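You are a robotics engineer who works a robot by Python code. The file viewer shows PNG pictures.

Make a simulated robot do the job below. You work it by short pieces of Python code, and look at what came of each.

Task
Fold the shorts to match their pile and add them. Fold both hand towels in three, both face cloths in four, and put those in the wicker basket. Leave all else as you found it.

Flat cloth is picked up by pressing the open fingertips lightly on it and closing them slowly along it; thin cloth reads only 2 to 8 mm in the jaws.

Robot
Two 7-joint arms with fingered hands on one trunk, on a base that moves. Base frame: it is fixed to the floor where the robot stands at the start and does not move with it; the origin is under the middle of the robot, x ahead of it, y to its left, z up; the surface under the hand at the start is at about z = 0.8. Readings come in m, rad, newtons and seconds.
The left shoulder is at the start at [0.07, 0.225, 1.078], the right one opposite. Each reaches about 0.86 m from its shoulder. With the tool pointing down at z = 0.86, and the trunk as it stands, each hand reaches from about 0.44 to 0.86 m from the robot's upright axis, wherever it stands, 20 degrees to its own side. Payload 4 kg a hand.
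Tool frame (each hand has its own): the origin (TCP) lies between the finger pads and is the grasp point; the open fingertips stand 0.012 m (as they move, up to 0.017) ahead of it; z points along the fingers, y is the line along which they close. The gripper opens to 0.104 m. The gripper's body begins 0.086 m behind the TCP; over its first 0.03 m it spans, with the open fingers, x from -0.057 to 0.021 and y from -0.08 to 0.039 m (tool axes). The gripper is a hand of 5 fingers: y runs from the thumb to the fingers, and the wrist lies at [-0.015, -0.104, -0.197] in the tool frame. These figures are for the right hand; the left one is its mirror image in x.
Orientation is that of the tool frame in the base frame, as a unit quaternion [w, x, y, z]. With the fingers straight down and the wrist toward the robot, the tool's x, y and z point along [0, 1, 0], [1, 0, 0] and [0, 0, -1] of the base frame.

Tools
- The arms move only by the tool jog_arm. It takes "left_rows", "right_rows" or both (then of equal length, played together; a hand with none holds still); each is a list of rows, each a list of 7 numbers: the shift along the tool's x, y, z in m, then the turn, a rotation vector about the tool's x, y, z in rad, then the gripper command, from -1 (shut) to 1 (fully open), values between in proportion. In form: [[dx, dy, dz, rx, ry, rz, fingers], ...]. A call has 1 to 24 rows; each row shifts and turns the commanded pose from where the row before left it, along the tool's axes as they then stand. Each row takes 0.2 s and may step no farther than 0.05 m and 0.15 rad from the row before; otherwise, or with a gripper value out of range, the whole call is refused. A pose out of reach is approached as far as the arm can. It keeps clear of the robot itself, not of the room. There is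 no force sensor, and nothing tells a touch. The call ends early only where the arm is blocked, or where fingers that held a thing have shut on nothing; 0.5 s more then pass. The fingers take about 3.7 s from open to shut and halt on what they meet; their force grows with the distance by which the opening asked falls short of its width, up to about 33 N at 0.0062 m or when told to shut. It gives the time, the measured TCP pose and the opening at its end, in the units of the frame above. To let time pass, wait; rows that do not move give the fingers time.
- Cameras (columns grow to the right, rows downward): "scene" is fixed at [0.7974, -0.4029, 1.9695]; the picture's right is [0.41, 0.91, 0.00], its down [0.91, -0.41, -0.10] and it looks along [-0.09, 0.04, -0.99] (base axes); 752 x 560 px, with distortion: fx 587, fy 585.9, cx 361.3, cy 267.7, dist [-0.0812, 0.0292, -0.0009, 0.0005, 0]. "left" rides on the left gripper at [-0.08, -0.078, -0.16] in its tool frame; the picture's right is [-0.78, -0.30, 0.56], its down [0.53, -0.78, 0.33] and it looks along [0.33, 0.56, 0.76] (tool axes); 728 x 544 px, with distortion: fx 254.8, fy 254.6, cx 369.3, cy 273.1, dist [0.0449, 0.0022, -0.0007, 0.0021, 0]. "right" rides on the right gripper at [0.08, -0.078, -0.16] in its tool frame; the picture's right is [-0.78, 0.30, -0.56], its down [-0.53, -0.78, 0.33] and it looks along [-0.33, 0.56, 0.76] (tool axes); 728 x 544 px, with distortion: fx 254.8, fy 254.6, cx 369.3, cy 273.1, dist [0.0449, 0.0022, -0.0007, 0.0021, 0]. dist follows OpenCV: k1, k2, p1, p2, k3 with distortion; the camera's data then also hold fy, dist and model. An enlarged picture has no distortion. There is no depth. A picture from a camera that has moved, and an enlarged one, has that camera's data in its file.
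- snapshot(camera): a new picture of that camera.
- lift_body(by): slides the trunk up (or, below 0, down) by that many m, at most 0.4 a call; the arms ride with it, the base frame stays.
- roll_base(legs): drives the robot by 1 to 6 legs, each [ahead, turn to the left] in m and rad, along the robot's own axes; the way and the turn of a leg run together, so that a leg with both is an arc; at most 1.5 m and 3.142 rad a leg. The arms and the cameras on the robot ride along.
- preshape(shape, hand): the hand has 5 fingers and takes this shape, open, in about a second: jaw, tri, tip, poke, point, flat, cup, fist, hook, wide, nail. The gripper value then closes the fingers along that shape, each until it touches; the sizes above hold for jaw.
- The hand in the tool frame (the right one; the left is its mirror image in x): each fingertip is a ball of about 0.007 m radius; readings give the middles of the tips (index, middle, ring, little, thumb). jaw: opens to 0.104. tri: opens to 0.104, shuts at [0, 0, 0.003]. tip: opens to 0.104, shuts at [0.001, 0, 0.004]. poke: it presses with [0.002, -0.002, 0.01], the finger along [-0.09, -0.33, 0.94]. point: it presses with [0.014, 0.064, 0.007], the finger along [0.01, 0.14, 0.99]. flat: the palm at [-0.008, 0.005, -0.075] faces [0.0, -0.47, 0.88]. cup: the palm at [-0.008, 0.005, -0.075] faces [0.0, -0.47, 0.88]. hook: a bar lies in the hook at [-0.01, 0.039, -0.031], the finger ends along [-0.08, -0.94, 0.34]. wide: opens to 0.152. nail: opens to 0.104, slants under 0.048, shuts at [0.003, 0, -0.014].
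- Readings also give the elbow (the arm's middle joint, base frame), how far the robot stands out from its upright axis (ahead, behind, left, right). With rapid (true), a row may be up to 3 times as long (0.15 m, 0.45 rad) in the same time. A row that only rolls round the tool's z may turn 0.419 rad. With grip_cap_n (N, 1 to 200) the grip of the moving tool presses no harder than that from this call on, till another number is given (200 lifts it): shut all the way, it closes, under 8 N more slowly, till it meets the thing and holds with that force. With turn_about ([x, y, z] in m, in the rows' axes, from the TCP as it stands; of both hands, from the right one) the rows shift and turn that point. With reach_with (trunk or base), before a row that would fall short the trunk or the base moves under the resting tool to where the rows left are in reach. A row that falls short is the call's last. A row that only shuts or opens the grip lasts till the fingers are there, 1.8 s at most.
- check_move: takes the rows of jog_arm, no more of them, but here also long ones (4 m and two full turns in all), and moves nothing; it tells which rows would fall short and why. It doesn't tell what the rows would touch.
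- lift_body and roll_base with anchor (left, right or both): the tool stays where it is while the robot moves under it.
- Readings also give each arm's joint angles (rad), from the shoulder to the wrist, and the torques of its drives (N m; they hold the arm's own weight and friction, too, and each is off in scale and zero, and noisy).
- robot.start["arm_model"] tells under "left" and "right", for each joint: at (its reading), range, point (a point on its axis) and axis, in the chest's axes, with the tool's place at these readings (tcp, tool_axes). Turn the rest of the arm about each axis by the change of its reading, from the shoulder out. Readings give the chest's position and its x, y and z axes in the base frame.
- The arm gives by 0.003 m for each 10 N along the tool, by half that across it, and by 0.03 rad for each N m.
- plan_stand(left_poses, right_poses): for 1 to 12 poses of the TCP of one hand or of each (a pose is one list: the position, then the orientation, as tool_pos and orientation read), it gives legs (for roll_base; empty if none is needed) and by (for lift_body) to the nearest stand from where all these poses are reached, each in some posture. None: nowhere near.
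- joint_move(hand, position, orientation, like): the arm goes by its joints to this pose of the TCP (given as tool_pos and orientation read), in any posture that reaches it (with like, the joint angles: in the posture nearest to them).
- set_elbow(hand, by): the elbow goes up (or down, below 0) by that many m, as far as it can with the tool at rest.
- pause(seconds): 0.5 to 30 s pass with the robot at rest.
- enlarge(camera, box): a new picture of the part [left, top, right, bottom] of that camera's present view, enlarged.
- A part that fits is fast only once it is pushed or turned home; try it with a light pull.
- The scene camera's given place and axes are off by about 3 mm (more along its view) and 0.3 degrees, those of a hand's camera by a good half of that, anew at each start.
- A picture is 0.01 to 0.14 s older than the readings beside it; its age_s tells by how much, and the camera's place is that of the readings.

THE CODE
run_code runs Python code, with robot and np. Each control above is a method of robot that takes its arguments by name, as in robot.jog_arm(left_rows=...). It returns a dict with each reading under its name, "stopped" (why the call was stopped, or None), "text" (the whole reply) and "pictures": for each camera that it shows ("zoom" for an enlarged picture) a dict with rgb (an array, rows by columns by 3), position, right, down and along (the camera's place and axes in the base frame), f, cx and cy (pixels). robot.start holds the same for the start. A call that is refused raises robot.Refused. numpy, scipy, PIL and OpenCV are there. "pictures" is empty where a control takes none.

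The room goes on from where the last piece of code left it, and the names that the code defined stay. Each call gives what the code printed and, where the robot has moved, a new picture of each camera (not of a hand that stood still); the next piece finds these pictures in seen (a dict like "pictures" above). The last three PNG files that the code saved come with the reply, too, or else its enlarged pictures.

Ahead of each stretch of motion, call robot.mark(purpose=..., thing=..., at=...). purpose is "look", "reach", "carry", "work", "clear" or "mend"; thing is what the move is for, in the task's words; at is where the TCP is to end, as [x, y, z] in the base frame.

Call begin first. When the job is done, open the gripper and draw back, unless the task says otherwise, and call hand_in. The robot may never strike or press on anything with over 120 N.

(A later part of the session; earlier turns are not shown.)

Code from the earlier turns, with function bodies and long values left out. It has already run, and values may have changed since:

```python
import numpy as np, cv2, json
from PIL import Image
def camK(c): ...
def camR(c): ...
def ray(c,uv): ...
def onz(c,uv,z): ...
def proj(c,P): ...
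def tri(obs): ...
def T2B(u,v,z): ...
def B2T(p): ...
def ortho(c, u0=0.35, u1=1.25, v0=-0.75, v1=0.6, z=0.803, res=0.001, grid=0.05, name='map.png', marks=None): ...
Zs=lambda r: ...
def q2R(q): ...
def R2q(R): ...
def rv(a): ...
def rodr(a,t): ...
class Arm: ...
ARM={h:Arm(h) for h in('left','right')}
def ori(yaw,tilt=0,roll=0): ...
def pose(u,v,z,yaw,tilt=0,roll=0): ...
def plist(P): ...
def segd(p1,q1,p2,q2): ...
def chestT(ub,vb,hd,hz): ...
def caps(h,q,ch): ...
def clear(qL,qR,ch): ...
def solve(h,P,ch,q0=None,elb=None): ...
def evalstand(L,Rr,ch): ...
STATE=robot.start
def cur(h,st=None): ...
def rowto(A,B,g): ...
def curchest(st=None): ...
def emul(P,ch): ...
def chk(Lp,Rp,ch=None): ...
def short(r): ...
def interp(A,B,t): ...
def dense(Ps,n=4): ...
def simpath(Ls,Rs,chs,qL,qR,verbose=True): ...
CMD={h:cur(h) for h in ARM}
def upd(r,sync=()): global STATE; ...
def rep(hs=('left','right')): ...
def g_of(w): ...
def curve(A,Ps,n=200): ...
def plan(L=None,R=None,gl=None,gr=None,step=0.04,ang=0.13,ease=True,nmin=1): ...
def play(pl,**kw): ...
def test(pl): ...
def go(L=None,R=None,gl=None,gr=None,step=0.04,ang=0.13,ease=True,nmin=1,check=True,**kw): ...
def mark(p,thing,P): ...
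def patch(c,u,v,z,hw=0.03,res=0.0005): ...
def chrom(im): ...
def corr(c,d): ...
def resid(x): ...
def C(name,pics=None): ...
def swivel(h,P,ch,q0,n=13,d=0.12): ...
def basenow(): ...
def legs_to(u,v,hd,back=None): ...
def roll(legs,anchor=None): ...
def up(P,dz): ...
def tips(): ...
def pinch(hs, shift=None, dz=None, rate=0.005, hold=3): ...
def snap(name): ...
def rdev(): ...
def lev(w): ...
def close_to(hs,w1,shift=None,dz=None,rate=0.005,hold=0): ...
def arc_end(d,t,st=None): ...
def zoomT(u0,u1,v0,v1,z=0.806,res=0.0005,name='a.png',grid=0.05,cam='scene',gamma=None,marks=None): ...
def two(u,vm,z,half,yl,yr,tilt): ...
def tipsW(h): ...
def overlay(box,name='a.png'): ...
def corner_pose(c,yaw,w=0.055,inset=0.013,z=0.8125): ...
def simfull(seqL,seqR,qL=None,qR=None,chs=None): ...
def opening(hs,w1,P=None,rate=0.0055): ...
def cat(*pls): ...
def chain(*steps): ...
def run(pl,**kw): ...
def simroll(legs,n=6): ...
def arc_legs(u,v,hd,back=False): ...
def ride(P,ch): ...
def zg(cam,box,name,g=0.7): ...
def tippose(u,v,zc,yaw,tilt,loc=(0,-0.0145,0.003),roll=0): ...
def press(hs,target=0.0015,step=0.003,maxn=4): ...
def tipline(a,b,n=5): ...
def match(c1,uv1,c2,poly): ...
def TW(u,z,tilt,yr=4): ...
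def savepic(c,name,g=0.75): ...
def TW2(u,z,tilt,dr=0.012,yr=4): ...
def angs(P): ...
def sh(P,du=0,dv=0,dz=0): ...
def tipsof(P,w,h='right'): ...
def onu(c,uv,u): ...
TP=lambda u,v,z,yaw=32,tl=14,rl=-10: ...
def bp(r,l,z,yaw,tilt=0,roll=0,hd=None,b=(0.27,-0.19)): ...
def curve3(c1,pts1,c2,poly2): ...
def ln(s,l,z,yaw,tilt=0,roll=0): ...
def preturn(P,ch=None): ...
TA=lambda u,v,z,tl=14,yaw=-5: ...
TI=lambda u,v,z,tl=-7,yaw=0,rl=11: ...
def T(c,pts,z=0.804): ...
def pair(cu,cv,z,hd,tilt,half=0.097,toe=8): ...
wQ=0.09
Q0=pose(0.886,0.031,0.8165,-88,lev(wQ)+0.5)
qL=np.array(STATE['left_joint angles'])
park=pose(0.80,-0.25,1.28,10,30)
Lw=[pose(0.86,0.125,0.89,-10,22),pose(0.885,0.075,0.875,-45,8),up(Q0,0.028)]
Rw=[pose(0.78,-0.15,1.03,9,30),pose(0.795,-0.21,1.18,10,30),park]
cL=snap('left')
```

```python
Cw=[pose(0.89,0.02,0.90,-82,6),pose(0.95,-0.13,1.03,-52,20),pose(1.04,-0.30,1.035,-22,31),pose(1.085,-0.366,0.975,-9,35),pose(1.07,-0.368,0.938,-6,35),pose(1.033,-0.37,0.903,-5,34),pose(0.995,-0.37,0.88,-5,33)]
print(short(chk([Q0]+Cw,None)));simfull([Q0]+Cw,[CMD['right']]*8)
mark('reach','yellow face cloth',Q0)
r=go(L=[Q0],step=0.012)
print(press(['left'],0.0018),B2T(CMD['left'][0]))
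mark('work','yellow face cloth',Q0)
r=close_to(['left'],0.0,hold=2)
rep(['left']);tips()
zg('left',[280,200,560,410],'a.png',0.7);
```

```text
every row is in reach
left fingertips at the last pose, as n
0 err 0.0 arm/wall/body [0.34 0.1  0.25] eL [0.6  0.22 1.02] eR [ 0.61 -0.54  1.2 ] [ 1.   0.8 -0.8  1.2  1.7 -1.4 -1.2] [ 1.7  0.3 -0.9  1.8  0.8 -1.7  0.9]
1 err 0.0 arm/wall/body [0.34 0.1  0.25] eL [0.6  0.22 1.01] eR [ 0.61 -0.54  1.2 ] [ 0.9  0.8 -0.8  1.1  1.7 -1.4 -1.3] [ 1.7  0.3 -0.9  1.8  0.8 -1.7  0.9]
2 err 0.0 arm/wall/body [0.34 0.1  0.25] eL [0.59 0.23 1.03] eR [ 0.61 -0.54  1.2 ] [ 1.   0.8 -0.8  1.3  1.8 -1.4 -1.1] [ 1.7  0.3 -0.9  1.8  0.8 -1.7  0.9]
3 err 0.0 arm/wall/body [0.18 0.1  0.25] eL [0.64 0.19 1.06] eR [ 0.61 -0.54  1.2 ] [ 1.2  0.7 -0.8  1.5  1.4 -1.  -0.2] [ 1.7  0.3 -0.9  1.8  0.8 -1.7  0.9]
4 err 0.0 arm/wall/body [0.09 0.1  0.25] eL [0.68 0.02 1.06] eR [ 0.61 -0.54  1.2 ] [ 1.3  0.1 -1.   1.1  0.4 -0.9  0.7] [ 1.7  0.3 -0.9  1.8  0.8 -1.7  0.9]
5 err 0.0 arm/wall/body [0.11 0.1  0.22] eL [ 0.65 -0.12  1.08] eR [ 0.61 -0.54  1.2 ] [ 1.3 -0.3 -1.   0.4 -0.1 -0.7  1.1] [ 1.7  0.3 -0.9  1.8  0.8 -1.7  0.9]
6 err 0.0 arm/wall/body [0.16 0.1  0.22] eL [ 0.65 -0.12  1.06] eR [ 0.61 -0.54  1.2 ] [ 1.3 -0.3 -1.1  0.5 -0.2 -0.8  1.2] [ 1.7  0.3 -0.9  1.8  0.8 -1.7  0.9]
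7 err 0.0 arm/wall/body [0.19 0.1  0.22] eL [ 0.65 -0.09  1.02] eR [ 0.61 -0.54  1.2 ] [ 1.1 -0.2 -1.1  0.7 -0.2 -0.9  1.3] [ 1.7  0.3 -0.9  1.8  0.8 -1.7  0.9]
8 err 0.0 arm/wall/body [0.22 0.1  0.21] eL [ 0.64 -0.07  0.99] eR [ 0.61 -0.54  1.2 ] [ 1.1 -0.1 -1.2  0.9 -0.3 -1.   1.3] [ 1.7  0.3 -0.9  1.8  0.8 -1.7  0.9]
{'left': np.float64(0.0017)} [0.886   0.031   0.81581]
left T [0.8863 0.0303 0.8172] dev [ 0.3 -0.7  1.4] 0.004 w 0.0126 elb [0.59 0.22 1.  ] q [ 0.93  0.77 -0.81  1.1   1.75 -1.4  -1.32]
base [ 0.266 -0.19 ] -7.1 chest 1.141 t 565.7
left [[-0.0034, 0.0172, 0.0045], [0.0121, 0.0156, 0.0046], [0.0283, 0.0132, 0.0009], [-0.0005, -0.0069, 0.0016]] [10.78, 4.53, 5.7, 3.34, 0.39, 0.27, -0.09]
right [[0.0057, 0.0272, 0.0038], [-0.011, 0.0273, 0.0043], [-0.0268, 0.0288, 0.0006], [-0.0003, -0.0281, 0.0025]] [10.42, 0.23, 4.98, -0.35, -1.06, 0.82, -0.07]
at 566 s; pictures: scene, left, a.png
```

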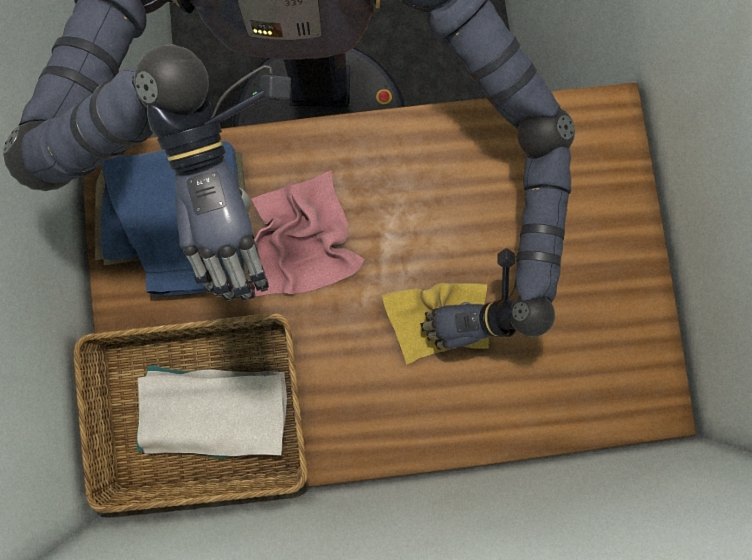

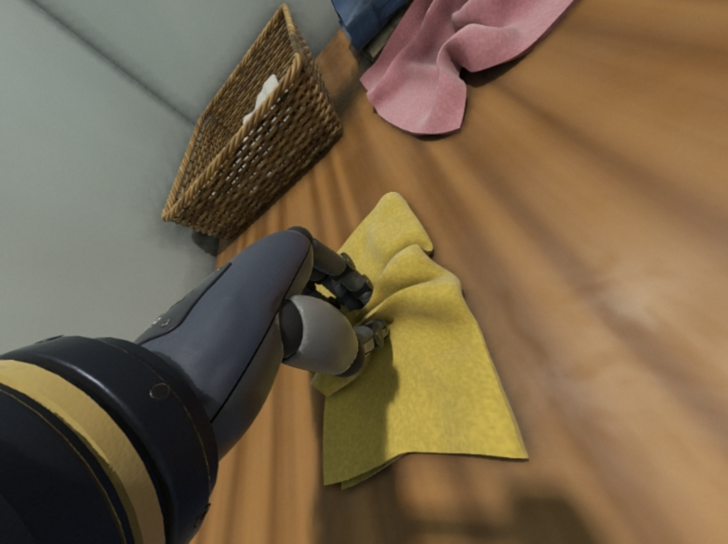

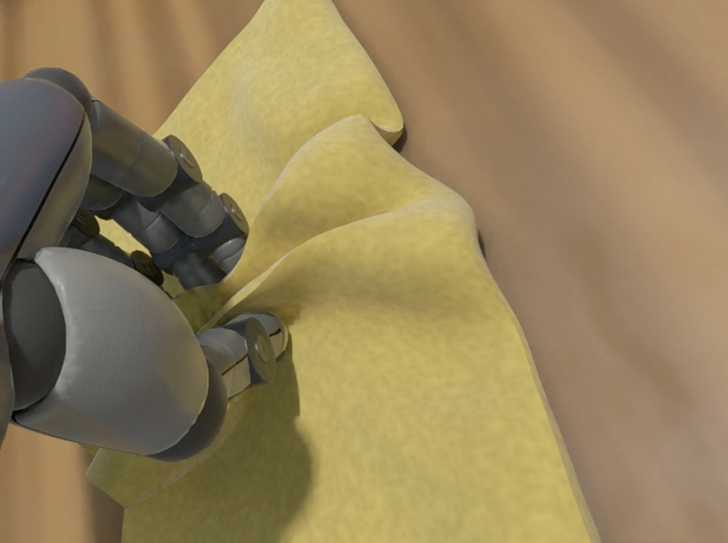

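```python
mark('carry','yellow face cloth',Cw[-1])
r=go(L=Cw[:2],step=[0.025,0.04],ang=0.13)
rep(['left']);tips()
zg('right',[40,230,300,425],'a.png',0.7);
```

```text
left T [ 0.9503 -0.1303  1.0306] dev [ 0.3 -0.3  0.6] 0.001 w 0.0085 elb [0.64 0.19 1.06] q [ 1.2   0.68 -0.84  1.48  1.37 -1.03 -0.18]
base [ 0.266 -0.19 ] -7.1 chest 1.141 t 568.3
left [[-0.0124, 0.013, 0.0039], [0.0101, 0.017, 0.0042], [0.0284, 0.0098, 0.0001], [0.0018, -0.0073, 0.0015]] [13.43, 1.5, 7.94, 3.51, 0.22, 0.86, 0.03]
right [[0.0057, 0.0272, 0.0038], [-0.011, 0.0273, 0.0043], [-0.0268, 0.0288, 0.0006], [-0.0003, -0.0281, 0.0025]] [10.31, -0.14, 4.64, -0.16, -1.01, 0.83, -0.08]
at 569 s; pictures: scene, left, a.png
```

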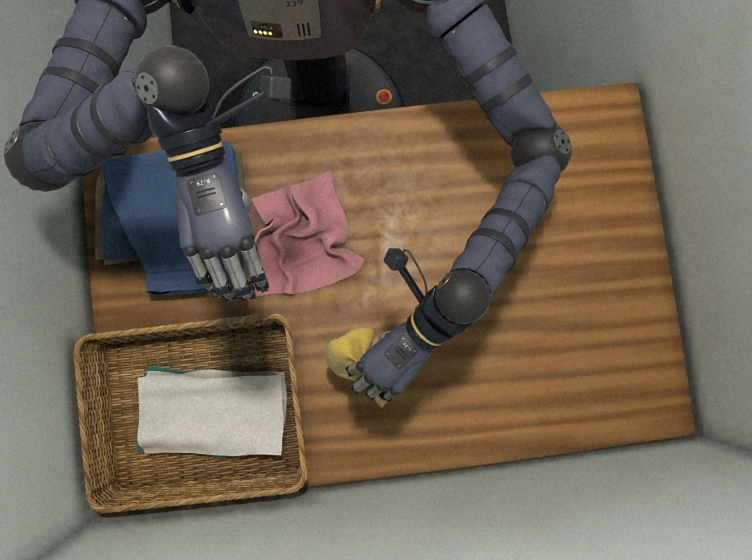

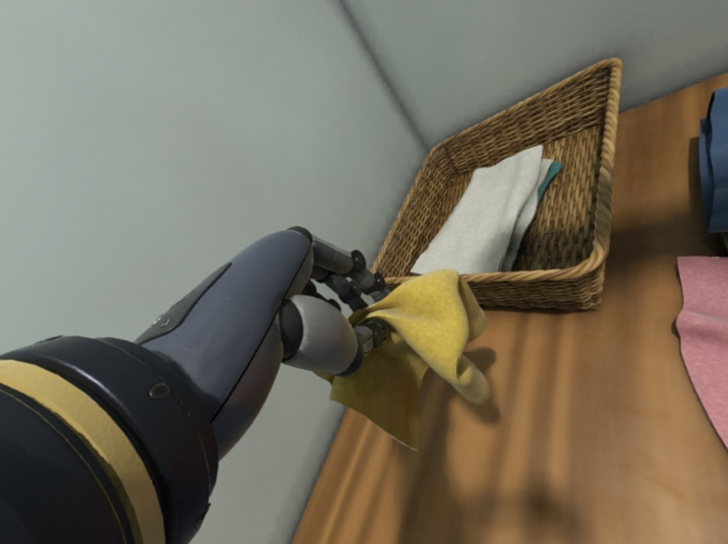

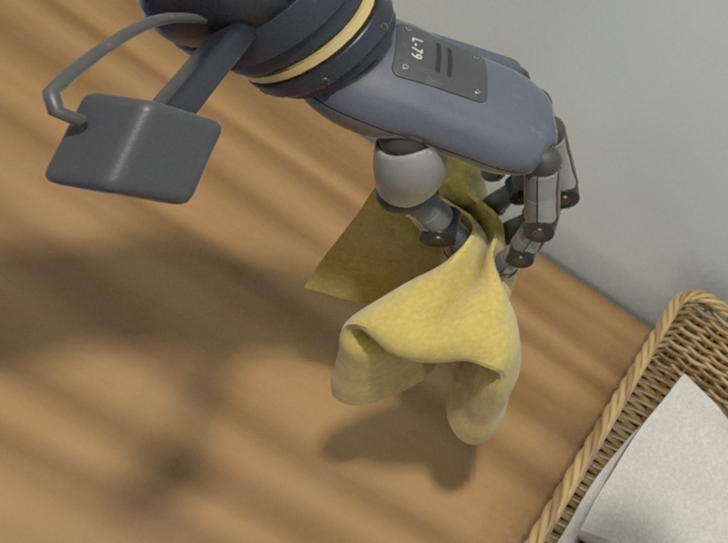

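```python
cL=zg('left',[290,250,560,460],'a.png',0.7);cR=zg('right',[125,270,245,400],'b.png',0.7)
cS=zoomT(0.86,1.06,-0.24,-0.04,z=1.0,res=0.00025,name='c.png',gamma=0.8)
print(cL['rgb'].shape,cR['rgb'].shape);rep(['left'])
```

```text
(543, 728, 3) (543, 728, 3)
left T [ 0.9503 -0.1303  1.0306] dev [ 0.3 -0.3  0.6] 0.001 w 0.0085 elb [0.64 0.19 1.06] q [ 1.2   0.68 -0.84  1.48  1.37 -1.03 -0.18]
base [ 0.266 -0.19 ] -7.1 chest 1.141 t 568.3
at 570 s; pictures: a.png, b.png, c.png
```

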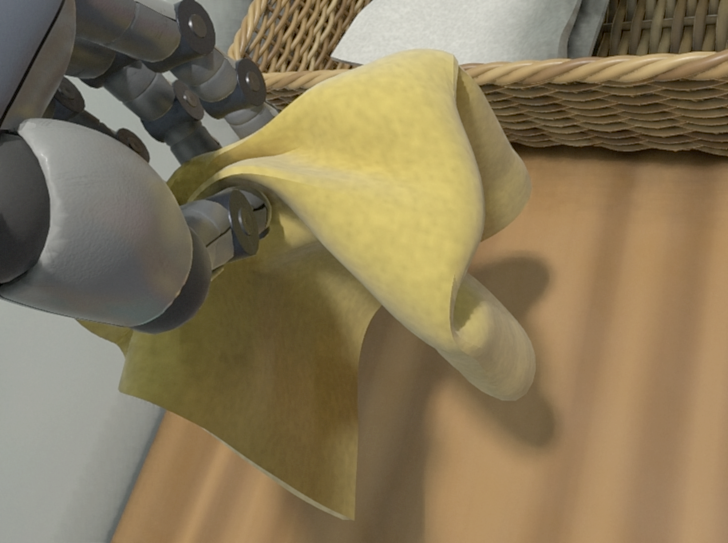

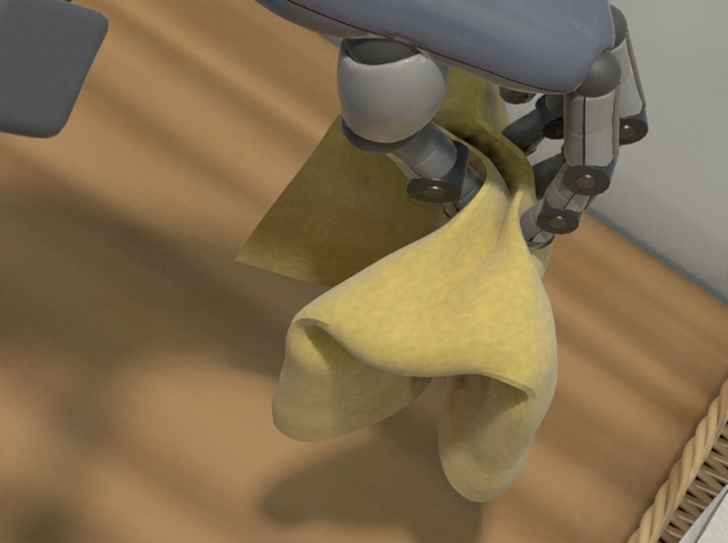

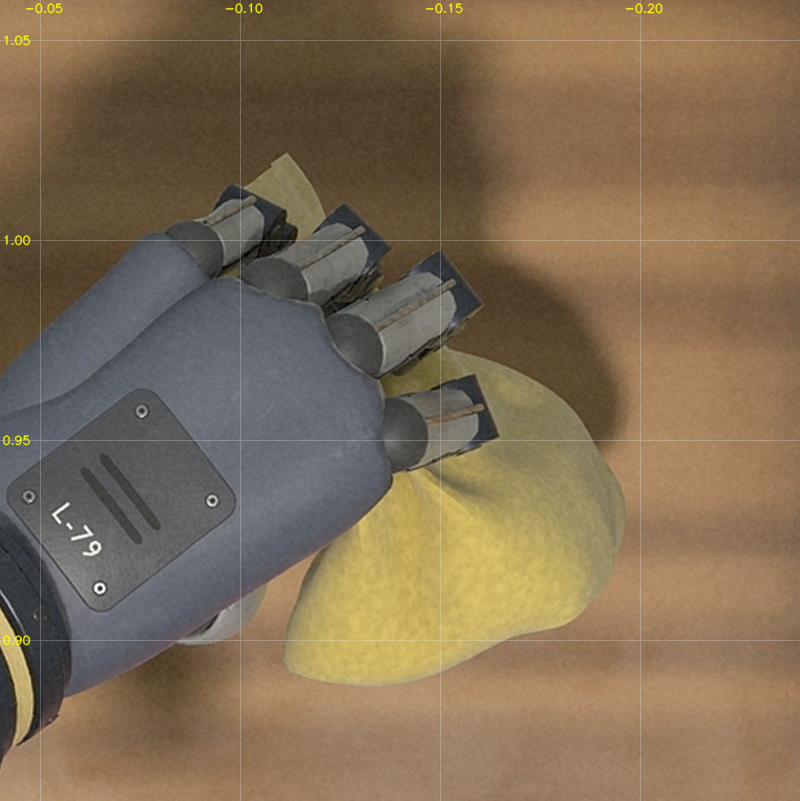

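```python
P=cur('left');yh=P[1][:,1].copy();yh[2]=0;yh/=np.linalg.norm(yh);xl=np.cross([0,0,1],yh)
for nm,a,b in [('near open',(353,518),(238,260)),('near tube end',(510,398),(300,438)),('far tube end',(525,200),(483,498)),('near kink',(457,335),(303,320)),('far kink',(457,58),(532,392)),('near end mid',(380,310),(432,378))]:
    p,e=tri([(cL,a),(cR,b)]);d=p-P[0];print(nm,'fwd %.3f left %.3f z %.3f'%(d@yh,d@xl,d[2]),e)
```

```text
near open fwd -0.052 left 0.042 z -0.108 [0.0001, 0.0001]
near tube end fwd -0.016 left -0.010 z -0.154 [0.0011, 0.0011]
far tube end fwd 0.043 left -0.052 z -0.132 [0.0018, 0.0018]
near kink fwd -0.048 left -0.034 z -0.033 [0.0011, 0.0011]
far kink fwd 0.018 left -0.067 z -0.020 [0.0002, 0.0002]
near end mid fwd 0.040 left 0.031 z -0.166 [0.0055, 0.0055]
at 570 s; pictures: none, as the robot has not moved
```

```python
hd=-48;f=np.array([np.cos(np.radians(hd)),np.sin(np.radians(hd))])
c0=np.array([0.885,0.0])
def at(s,z,t=18): return pose(*(c0+s*f),z,hd,t)
Dw=[at(-0.02,1.0),at(-0.035,0.965),at(-0.01,0.942),at(0,0.925)]
print(short(chk(Dw,None)))
mark('mend','yellow face cloth',at(0,0.82))
r=go(L=Dw,step=[0.035,0.02,0.012,0.012])
rep(['left'])
cL=zg('left',[290,220,600,470],'a.png',0.7);cR=zg('right',[0,270,200,430],'b.png',0.7)
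```

```text
every row is in reach
left fingertips at the last pose, as n
left T [8.863e-01 3.000e-04 9.246e-01] dev [ 1.3  0.3 -0.4] 0.007 w 0.008 elb [0.53 0.29 1.03] q [ 0.8   1.08 -0.75  1.74  1.52 -0.81 -0.32]
base [ 0.266 -0.19 ] -7.1 chest 1.14 t 573.0
at 574 s; pictures: scene, left, a.png, b.png
```

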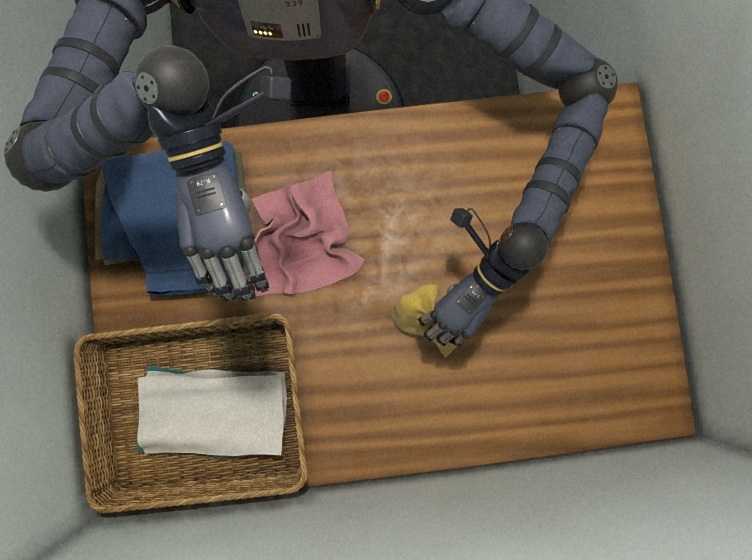

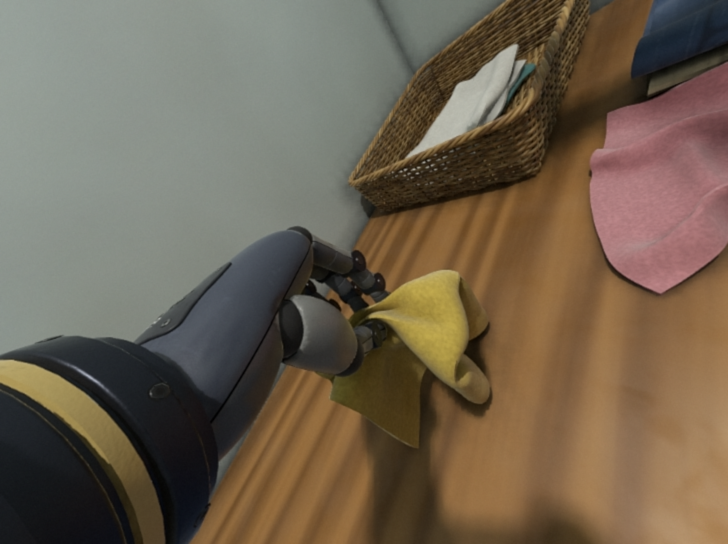

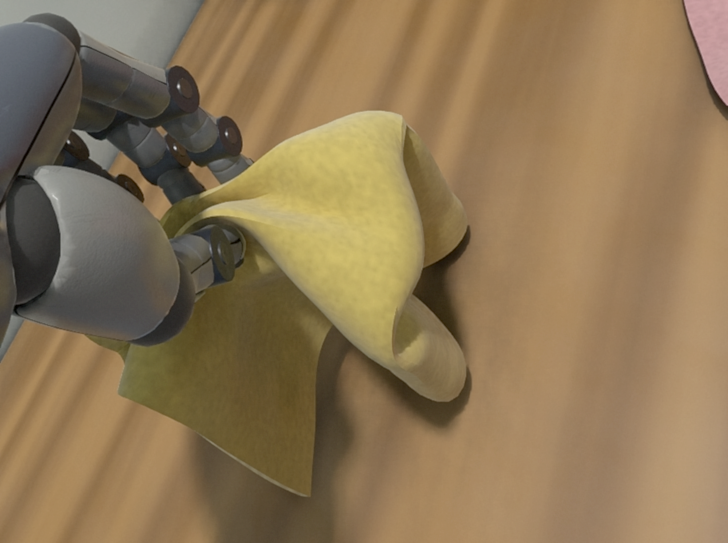

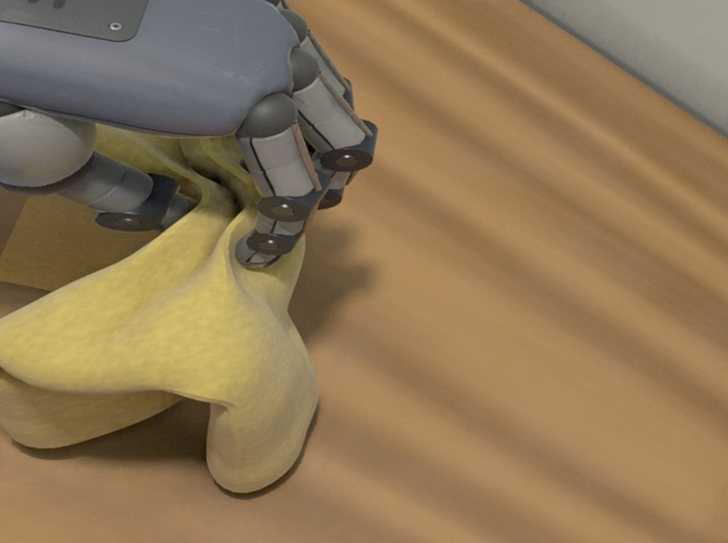

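```python
def rel(items):
    P=cur('left');yh=P[1][:,1].copy();yh[2]=0;yh/=np.linalg.norm(yh);xl=np.cross([0,0,1],yh)
    for nm,a,b in items:
        p,e=tri([(cL,a),(cR,b)]);d=p-P[0];print(nm,'fwd %.3f left %.3f z %.3f'%(d@yh,d@xl,p[2]),e)
rel([('near tube end',(447,400),(45,447)),('far tube end',(465,230),(240,492)),('far kink',(403,120),(215,402))])
r=go(L=[at(0.003,0.895,14)],step=0.008)
cL=zg('left',[290,220,600,470],'a.png',0.7);cR=zg('right',[0,290,160,440],'b.png',0.7)
```

```text
near tube end fwd -0.027 left -0.015 z 0.781 [0.0026, 0.0026]
far tube end fwd 0.032 left -0.058 z 0.800 [0.0004, 0.0004]
far kink fwd 0.012 left -0.068 z 0.907 [0.0008, 0.0008]
at 576 s; pictures: scene, left, a.png, b.png
```

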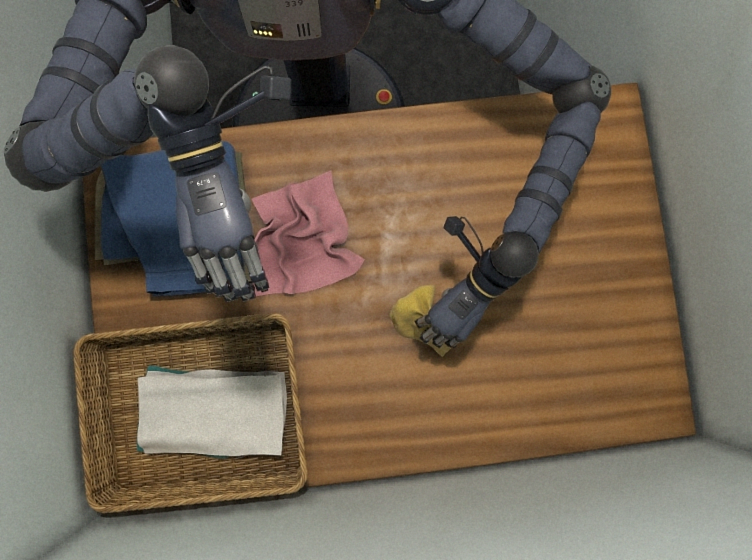

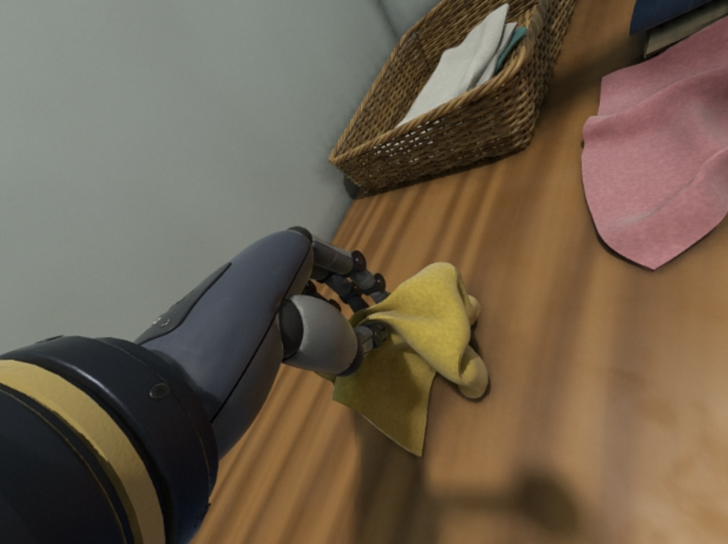

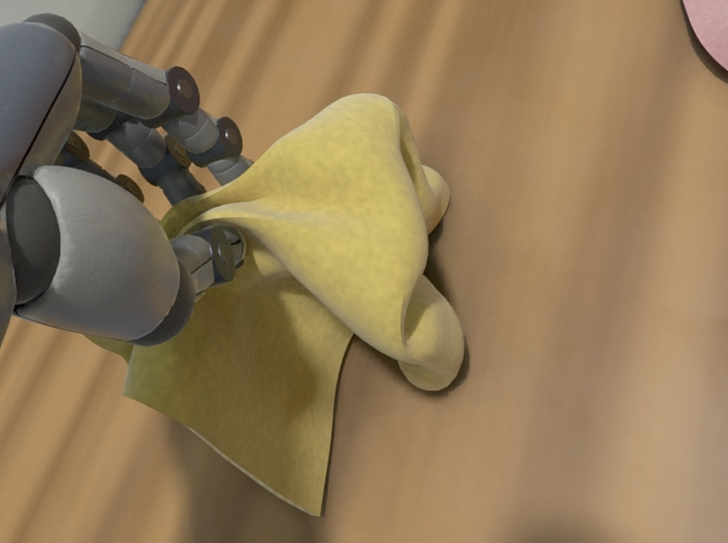

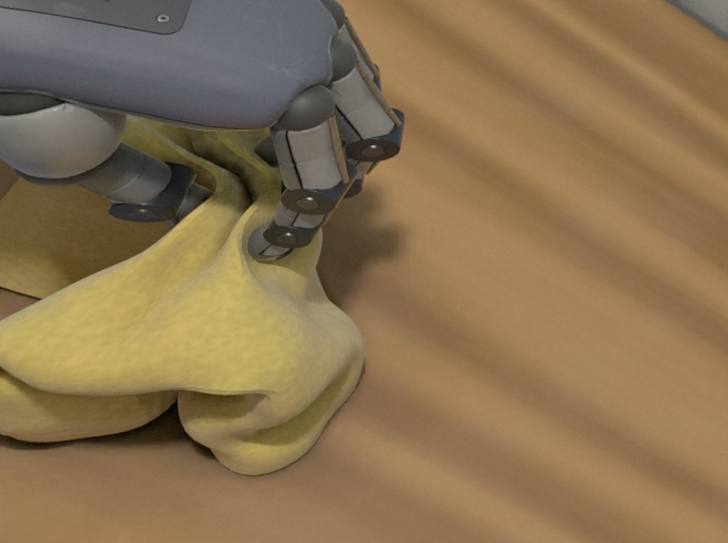

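```python
r=go(L=[at(0.03,0.868,8),at(0.055,0.84,4)],step=0.008)
rep(['left'])
cL=zg('left',[290,200,680,500],'a.png',0.7);cR=zg('right',[0,290,160,440],'b.png',0.7)
cS=zoomT(0.75,1.05,-0.17,0.17,res=0.0004,name='c.png',gamma=0.8)
```

```text
left T [ 0.9223 -0.0413  0.8406] dev [ 0.5 -0.4  0.6] 0.008 w 0.0053 elb [0.59 0.22 1.  ] q [ 0.93  0.79 -0.91  1.46  1.3  -0.98 -0.27]
base [ 0.266 -0.19 ] -7.1 chest 1.14 t 578.3
at 578 s; pictures: scene, left, a.png, b.png, c.png
```

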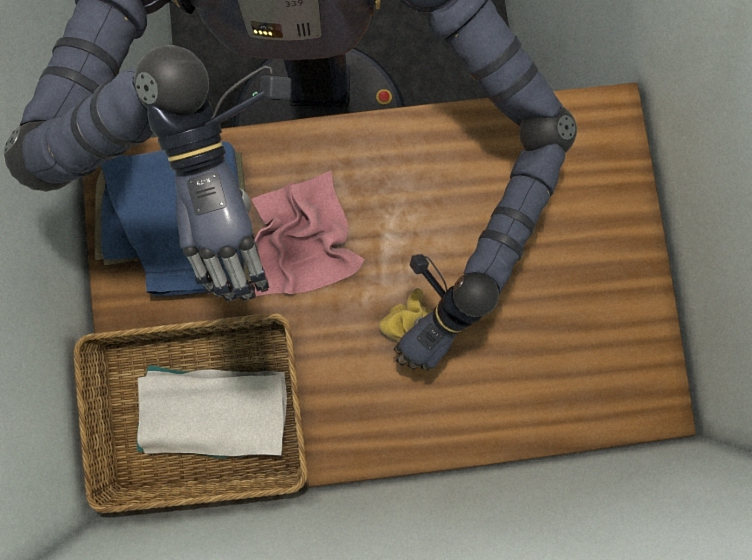

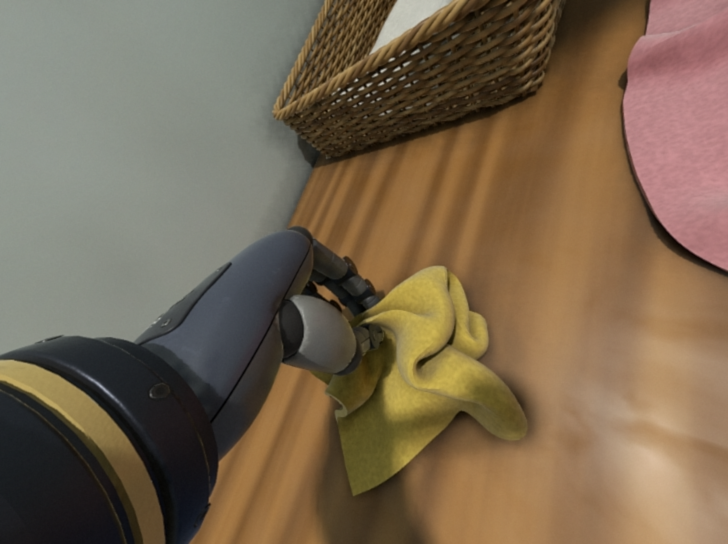

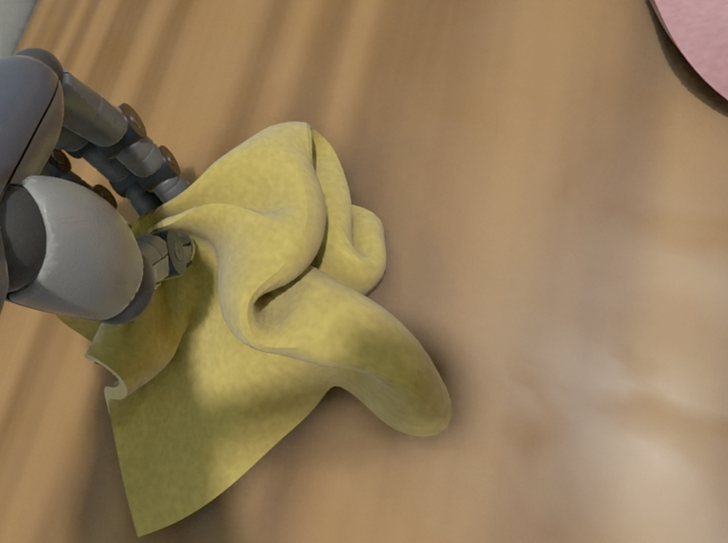

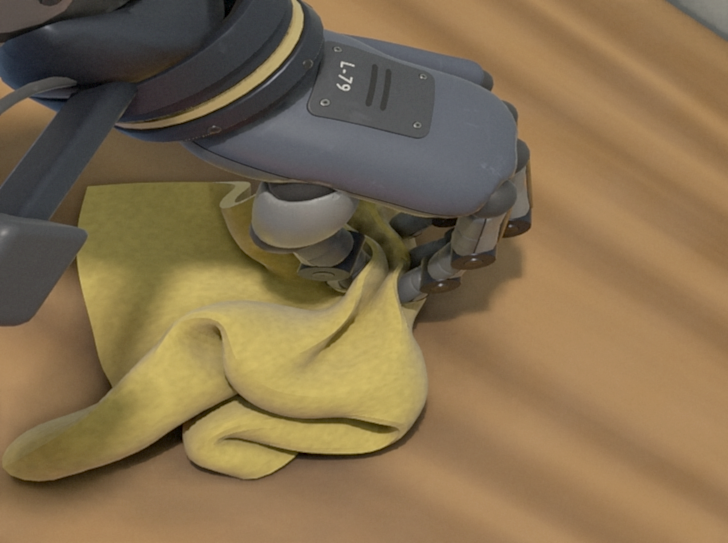

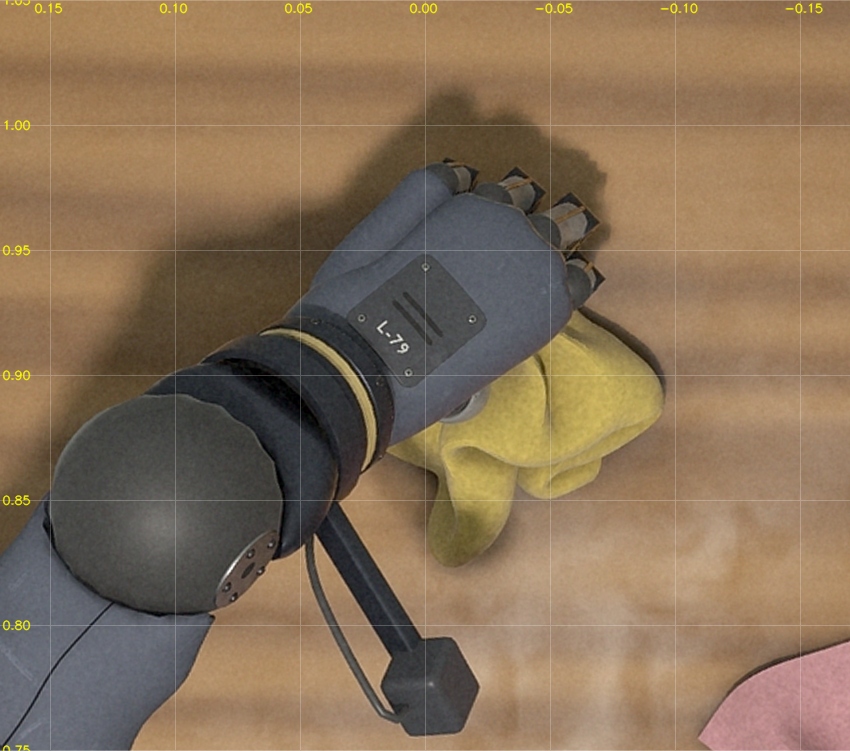

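```python
O1=at(0.055,0.842,4);O2=at(0.03,0.89,8);O3=pose(0.83,0.12,0.93,-45,12)
mark('clear','yellow face cloth',O3)
r=run(chain(lambda:opening(['left'],0.06,{'left':O1}),lambda:plan(L=[O2,O3],step=[0.018,0.03])))
rep(['left'])
cR=zg('right',[0,290,160,440],'b.png',0.7)
cS=zoomT(0.75,1.05,-0.17,0.17,res=0.0004,name='c.png',gamma=0.8)
```

```text
left T [0.8309 0.1196 0.9305] dev [ 0.9 -0.4  0.5] 0.007 w 0.0589 elb [0.45 0.34 1.1 ] q [ 0.64  1.43 -0.67  1.78  1.86 -0.79 -0.54]
base [ 0.266 -0.19 ] -7.1 chest 1.141 t 584.7
at 585 s; pictures: scene, left, b.png, c.png
```

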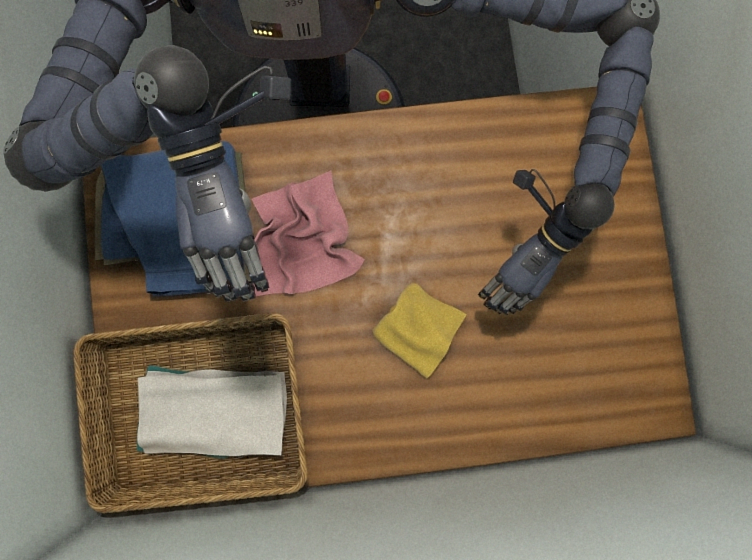

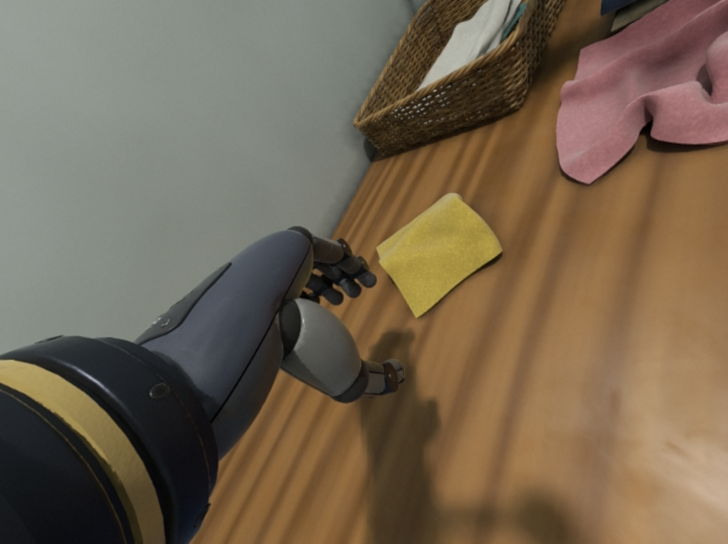

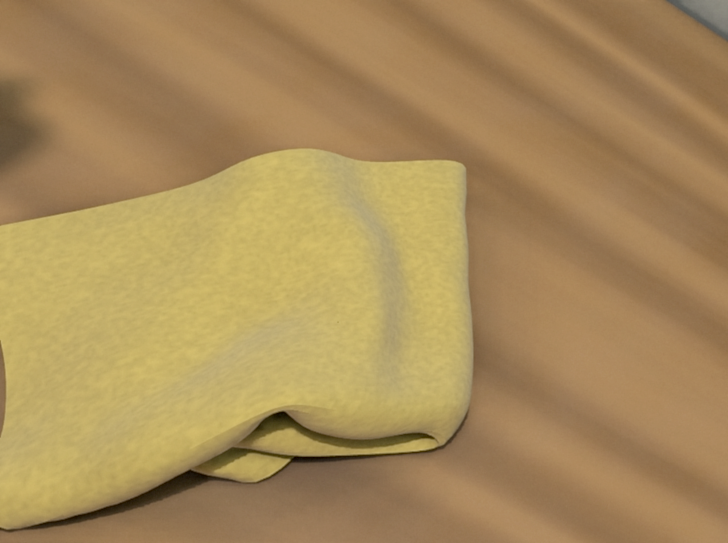

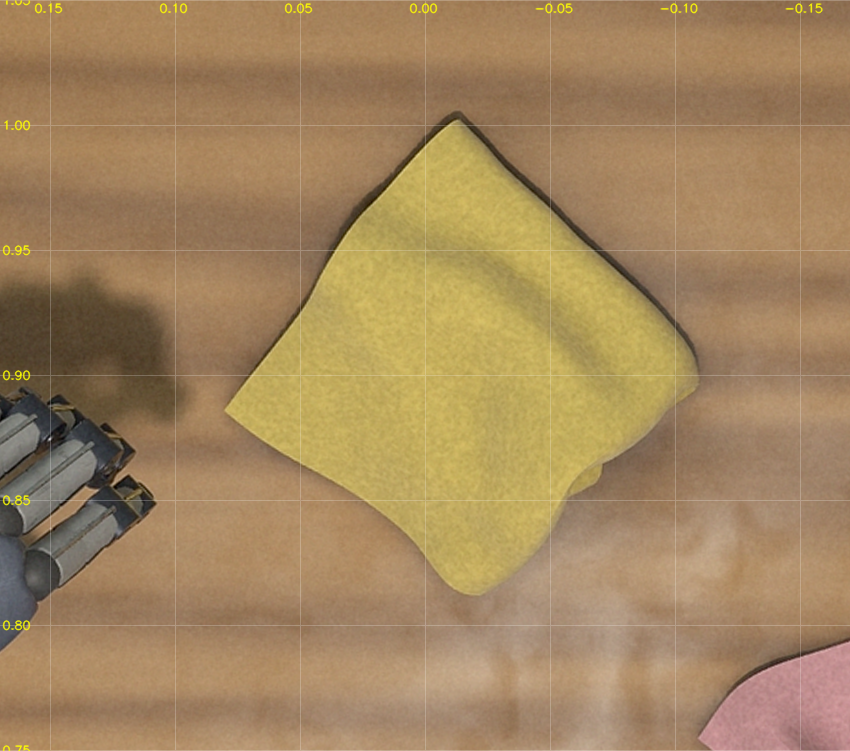

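```python
cL=zg('left',[360,180,520,330],'a.png',0.8)
cS=zoomT(0.79,1.02,-0.13,0.10,res=0.0003,name=None,gamma=1.0)
im=ortho(cS,0.79,1.02,-0.13,0.10,z=0.808,res=0.0003,name=None).astype(float)
g=cv2.GaussianBlur(im[...,:2].mean(2),(0,0),5);lo,hi=np.percentile(g[250:550,250:550],[0.5,99.5])
Image.fromarray(np.clip((g-lo)/(hi-lo)*255,0,255).astype(np.uint8)).save('b.png')
```

```text
at 585 s; pictures: a.png, b.png
```

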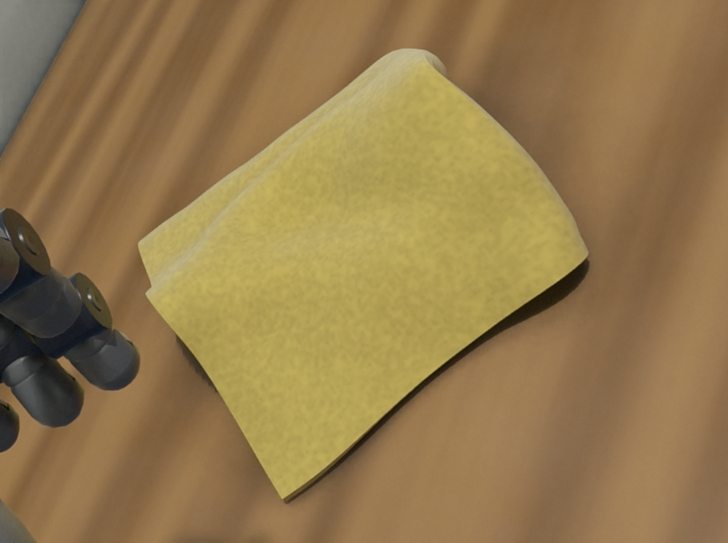

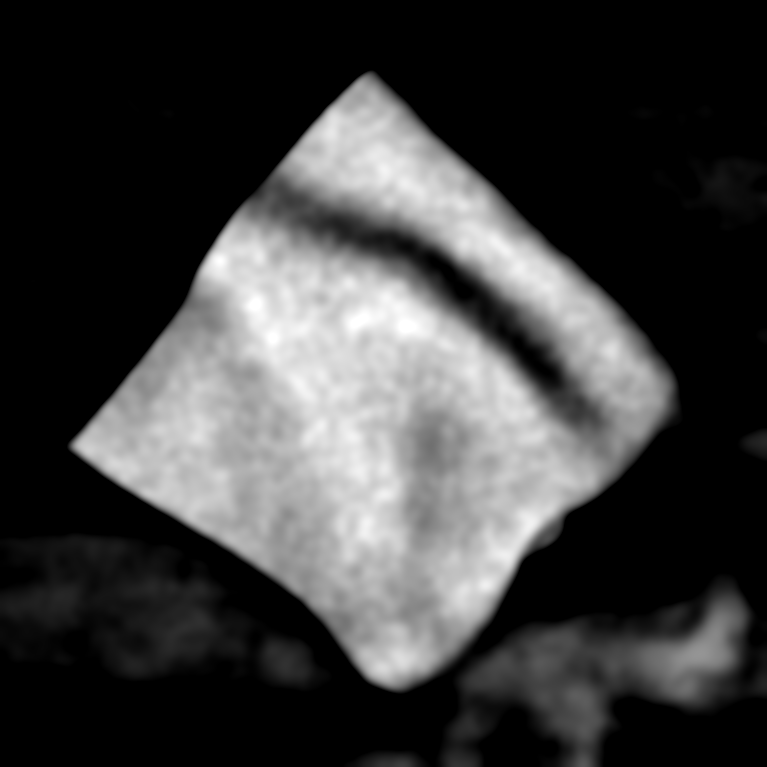

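```python
w=0.05;locT=(0,-(w/2+.008),.003)
hd=-40
T0=tippose(0.861,0.024,0.8135,hd,22,loc=locT)
print(short(chk([up(T0,0.03),T0,sh(T0,-0.046,0.039)],None)))
mark('reach','yellow face cloth',T0)
r=go(L=[up(T0,0.03),T0],gl=g_of(w),step=[0.035,0.012])
print(press(['left'],0.0015),B2T(CMD['left'][0]-T0[0]))
mark('work','yellow face cloth',sh(T0,-0.046,0.039))
r=go(L=[sh(CMD['left'],-0.046,0.039)],step=0.045,ease=False)
rep(['left'])
cL=zg('left',[290,160,600,420],'a.png',0.8);cR=zg('right',[0,310,160,460],'b.png',0.7)
cS=zoomT(0.72,1.02,-0.13,0.17,res=0.0004,name='c.png',gamma=0.9)
```

```text
every row is in reach
left fingertips at the last pose, as n
{'left': np.float64(0.0013)} [ 0.          0.         -0.00387664]
left T [0.8388 0.0434 0.8259] dev [ 1.2 -0.7  1.1] 0.008 w 0.049 elb [0.46 0.32 1.05] q [ 0.46  1.27 -0.81  1.84  1.44 -0.31 -0.26]
base [ 0.266 -0.19 ] -7.1 chest 1.142 t 588.3
at 588 s; pictures: scene, left, a.png, b.png, c.png
```

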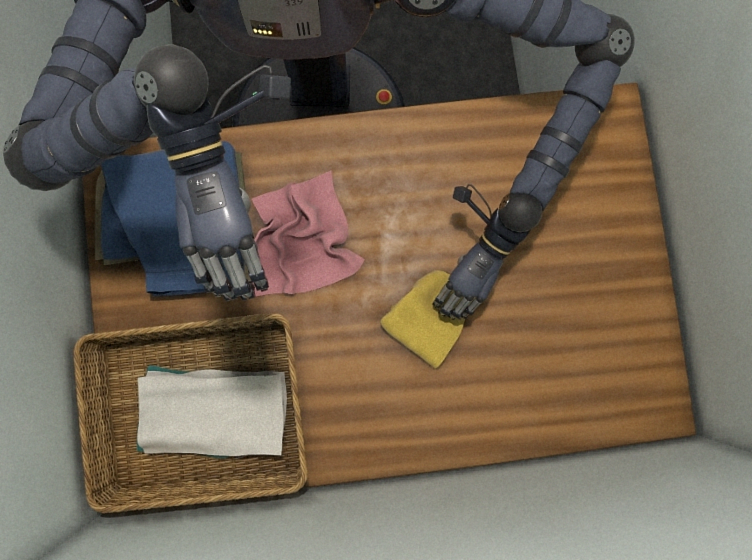

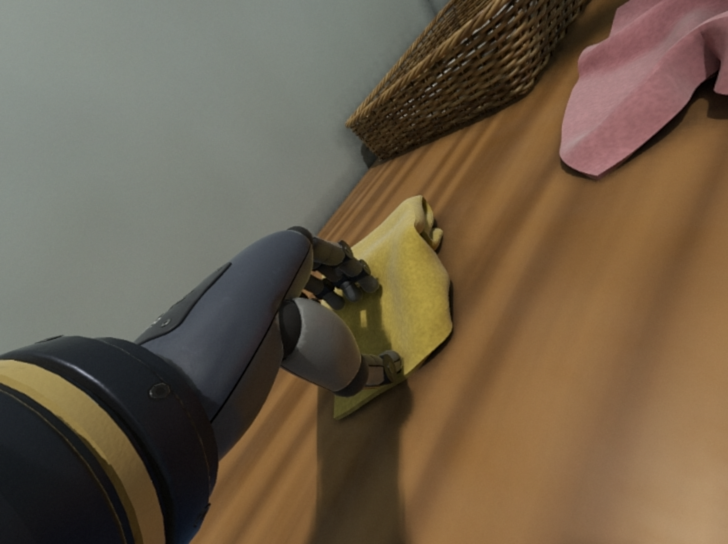

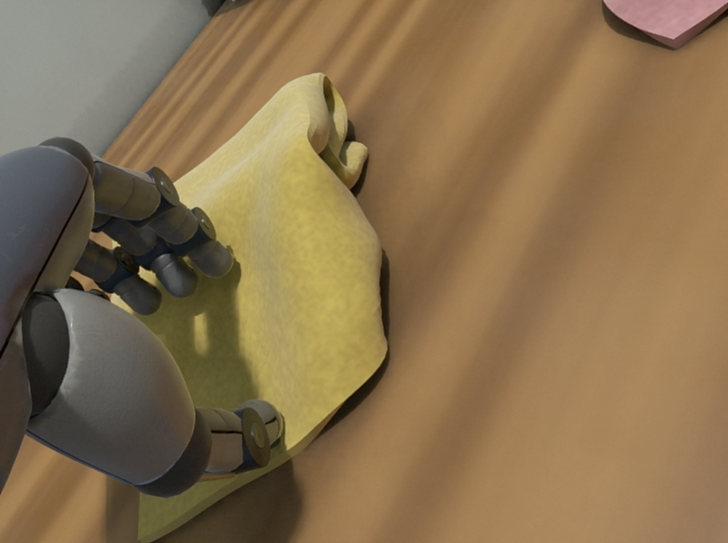

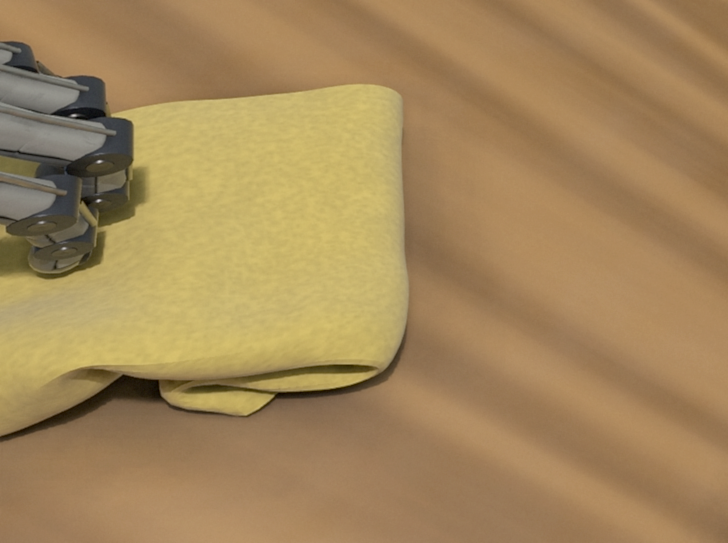

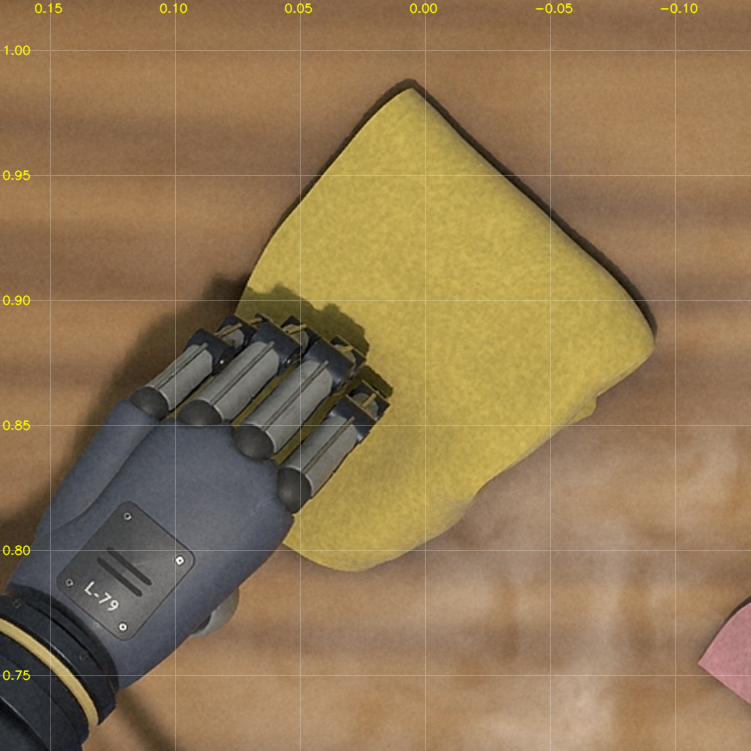

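```python
P=CMD['left'];th=B2T(P[0]+P[1]@np.array(locT));print(th)
w=0.06;locT=(0,-(w/2+.008),.003)
T1=tippose(th[0],th[1],th[2]+0.0003,hd,lev(w)+0.8,loc=locT);print(B2T(T1[0]))
mark('reach','yellow face cloth',T1)
r=go(L=[T1],gl=g_of(w),step=0.01,ang=0.09,nmin=4)
print(press(['left'],0.0018),B2T(CMD['left'][0]))
mark('work','yellow face cloth',T1)
r=close_to(['left'],0.0,hold=2)
rep(['left']);tips()
cL=zg('left',[280,200,560,410],'a.png',0.7);cR=zg('right',[0,310,160,460],'b.png',0.7)
```

```text
[0.815      0.063      0.80962336]
[0.84399135 0.03867337 0.8144749 ]
{'left': np.float64(0.0037)} [0.84399135 0.03867337 0.8144749 ]
left T [0.8453 0.0383 0.8154] dev [ 1.3 -0.3  0.9] 0.006 w 0.0 elb [0.5  0.3  1.03] q [ 0.66  1.12 -0.85  1.77  1.26 -0.79 -0.08]
base [ 0.266 -0.19 ] -7.1 chest 1.142 t 593.2
left [[-0.0066, 0.0033, 0.005], [0.0111, 0.0019, 0.0047], [0.0279, 0.0002, 0.0015], [0.0013, -0.0036, 0.0039]] [7.31, 6.87, 7.01, 2.6, 0.11, 0.3, -0.1]
right [[0.0057, 0.0272, 0.0038], [-0.011, 0.0273, 0.0043], [-0.0268, 0.0288, 0.0006], [-0.0003, -0.0281, 0.0025]] [10.6, 0.33, 4.67, -0.15, -1.09, 0.83, -0.01]
at 594 s; pictures: scene, left, a.png, b.png
```

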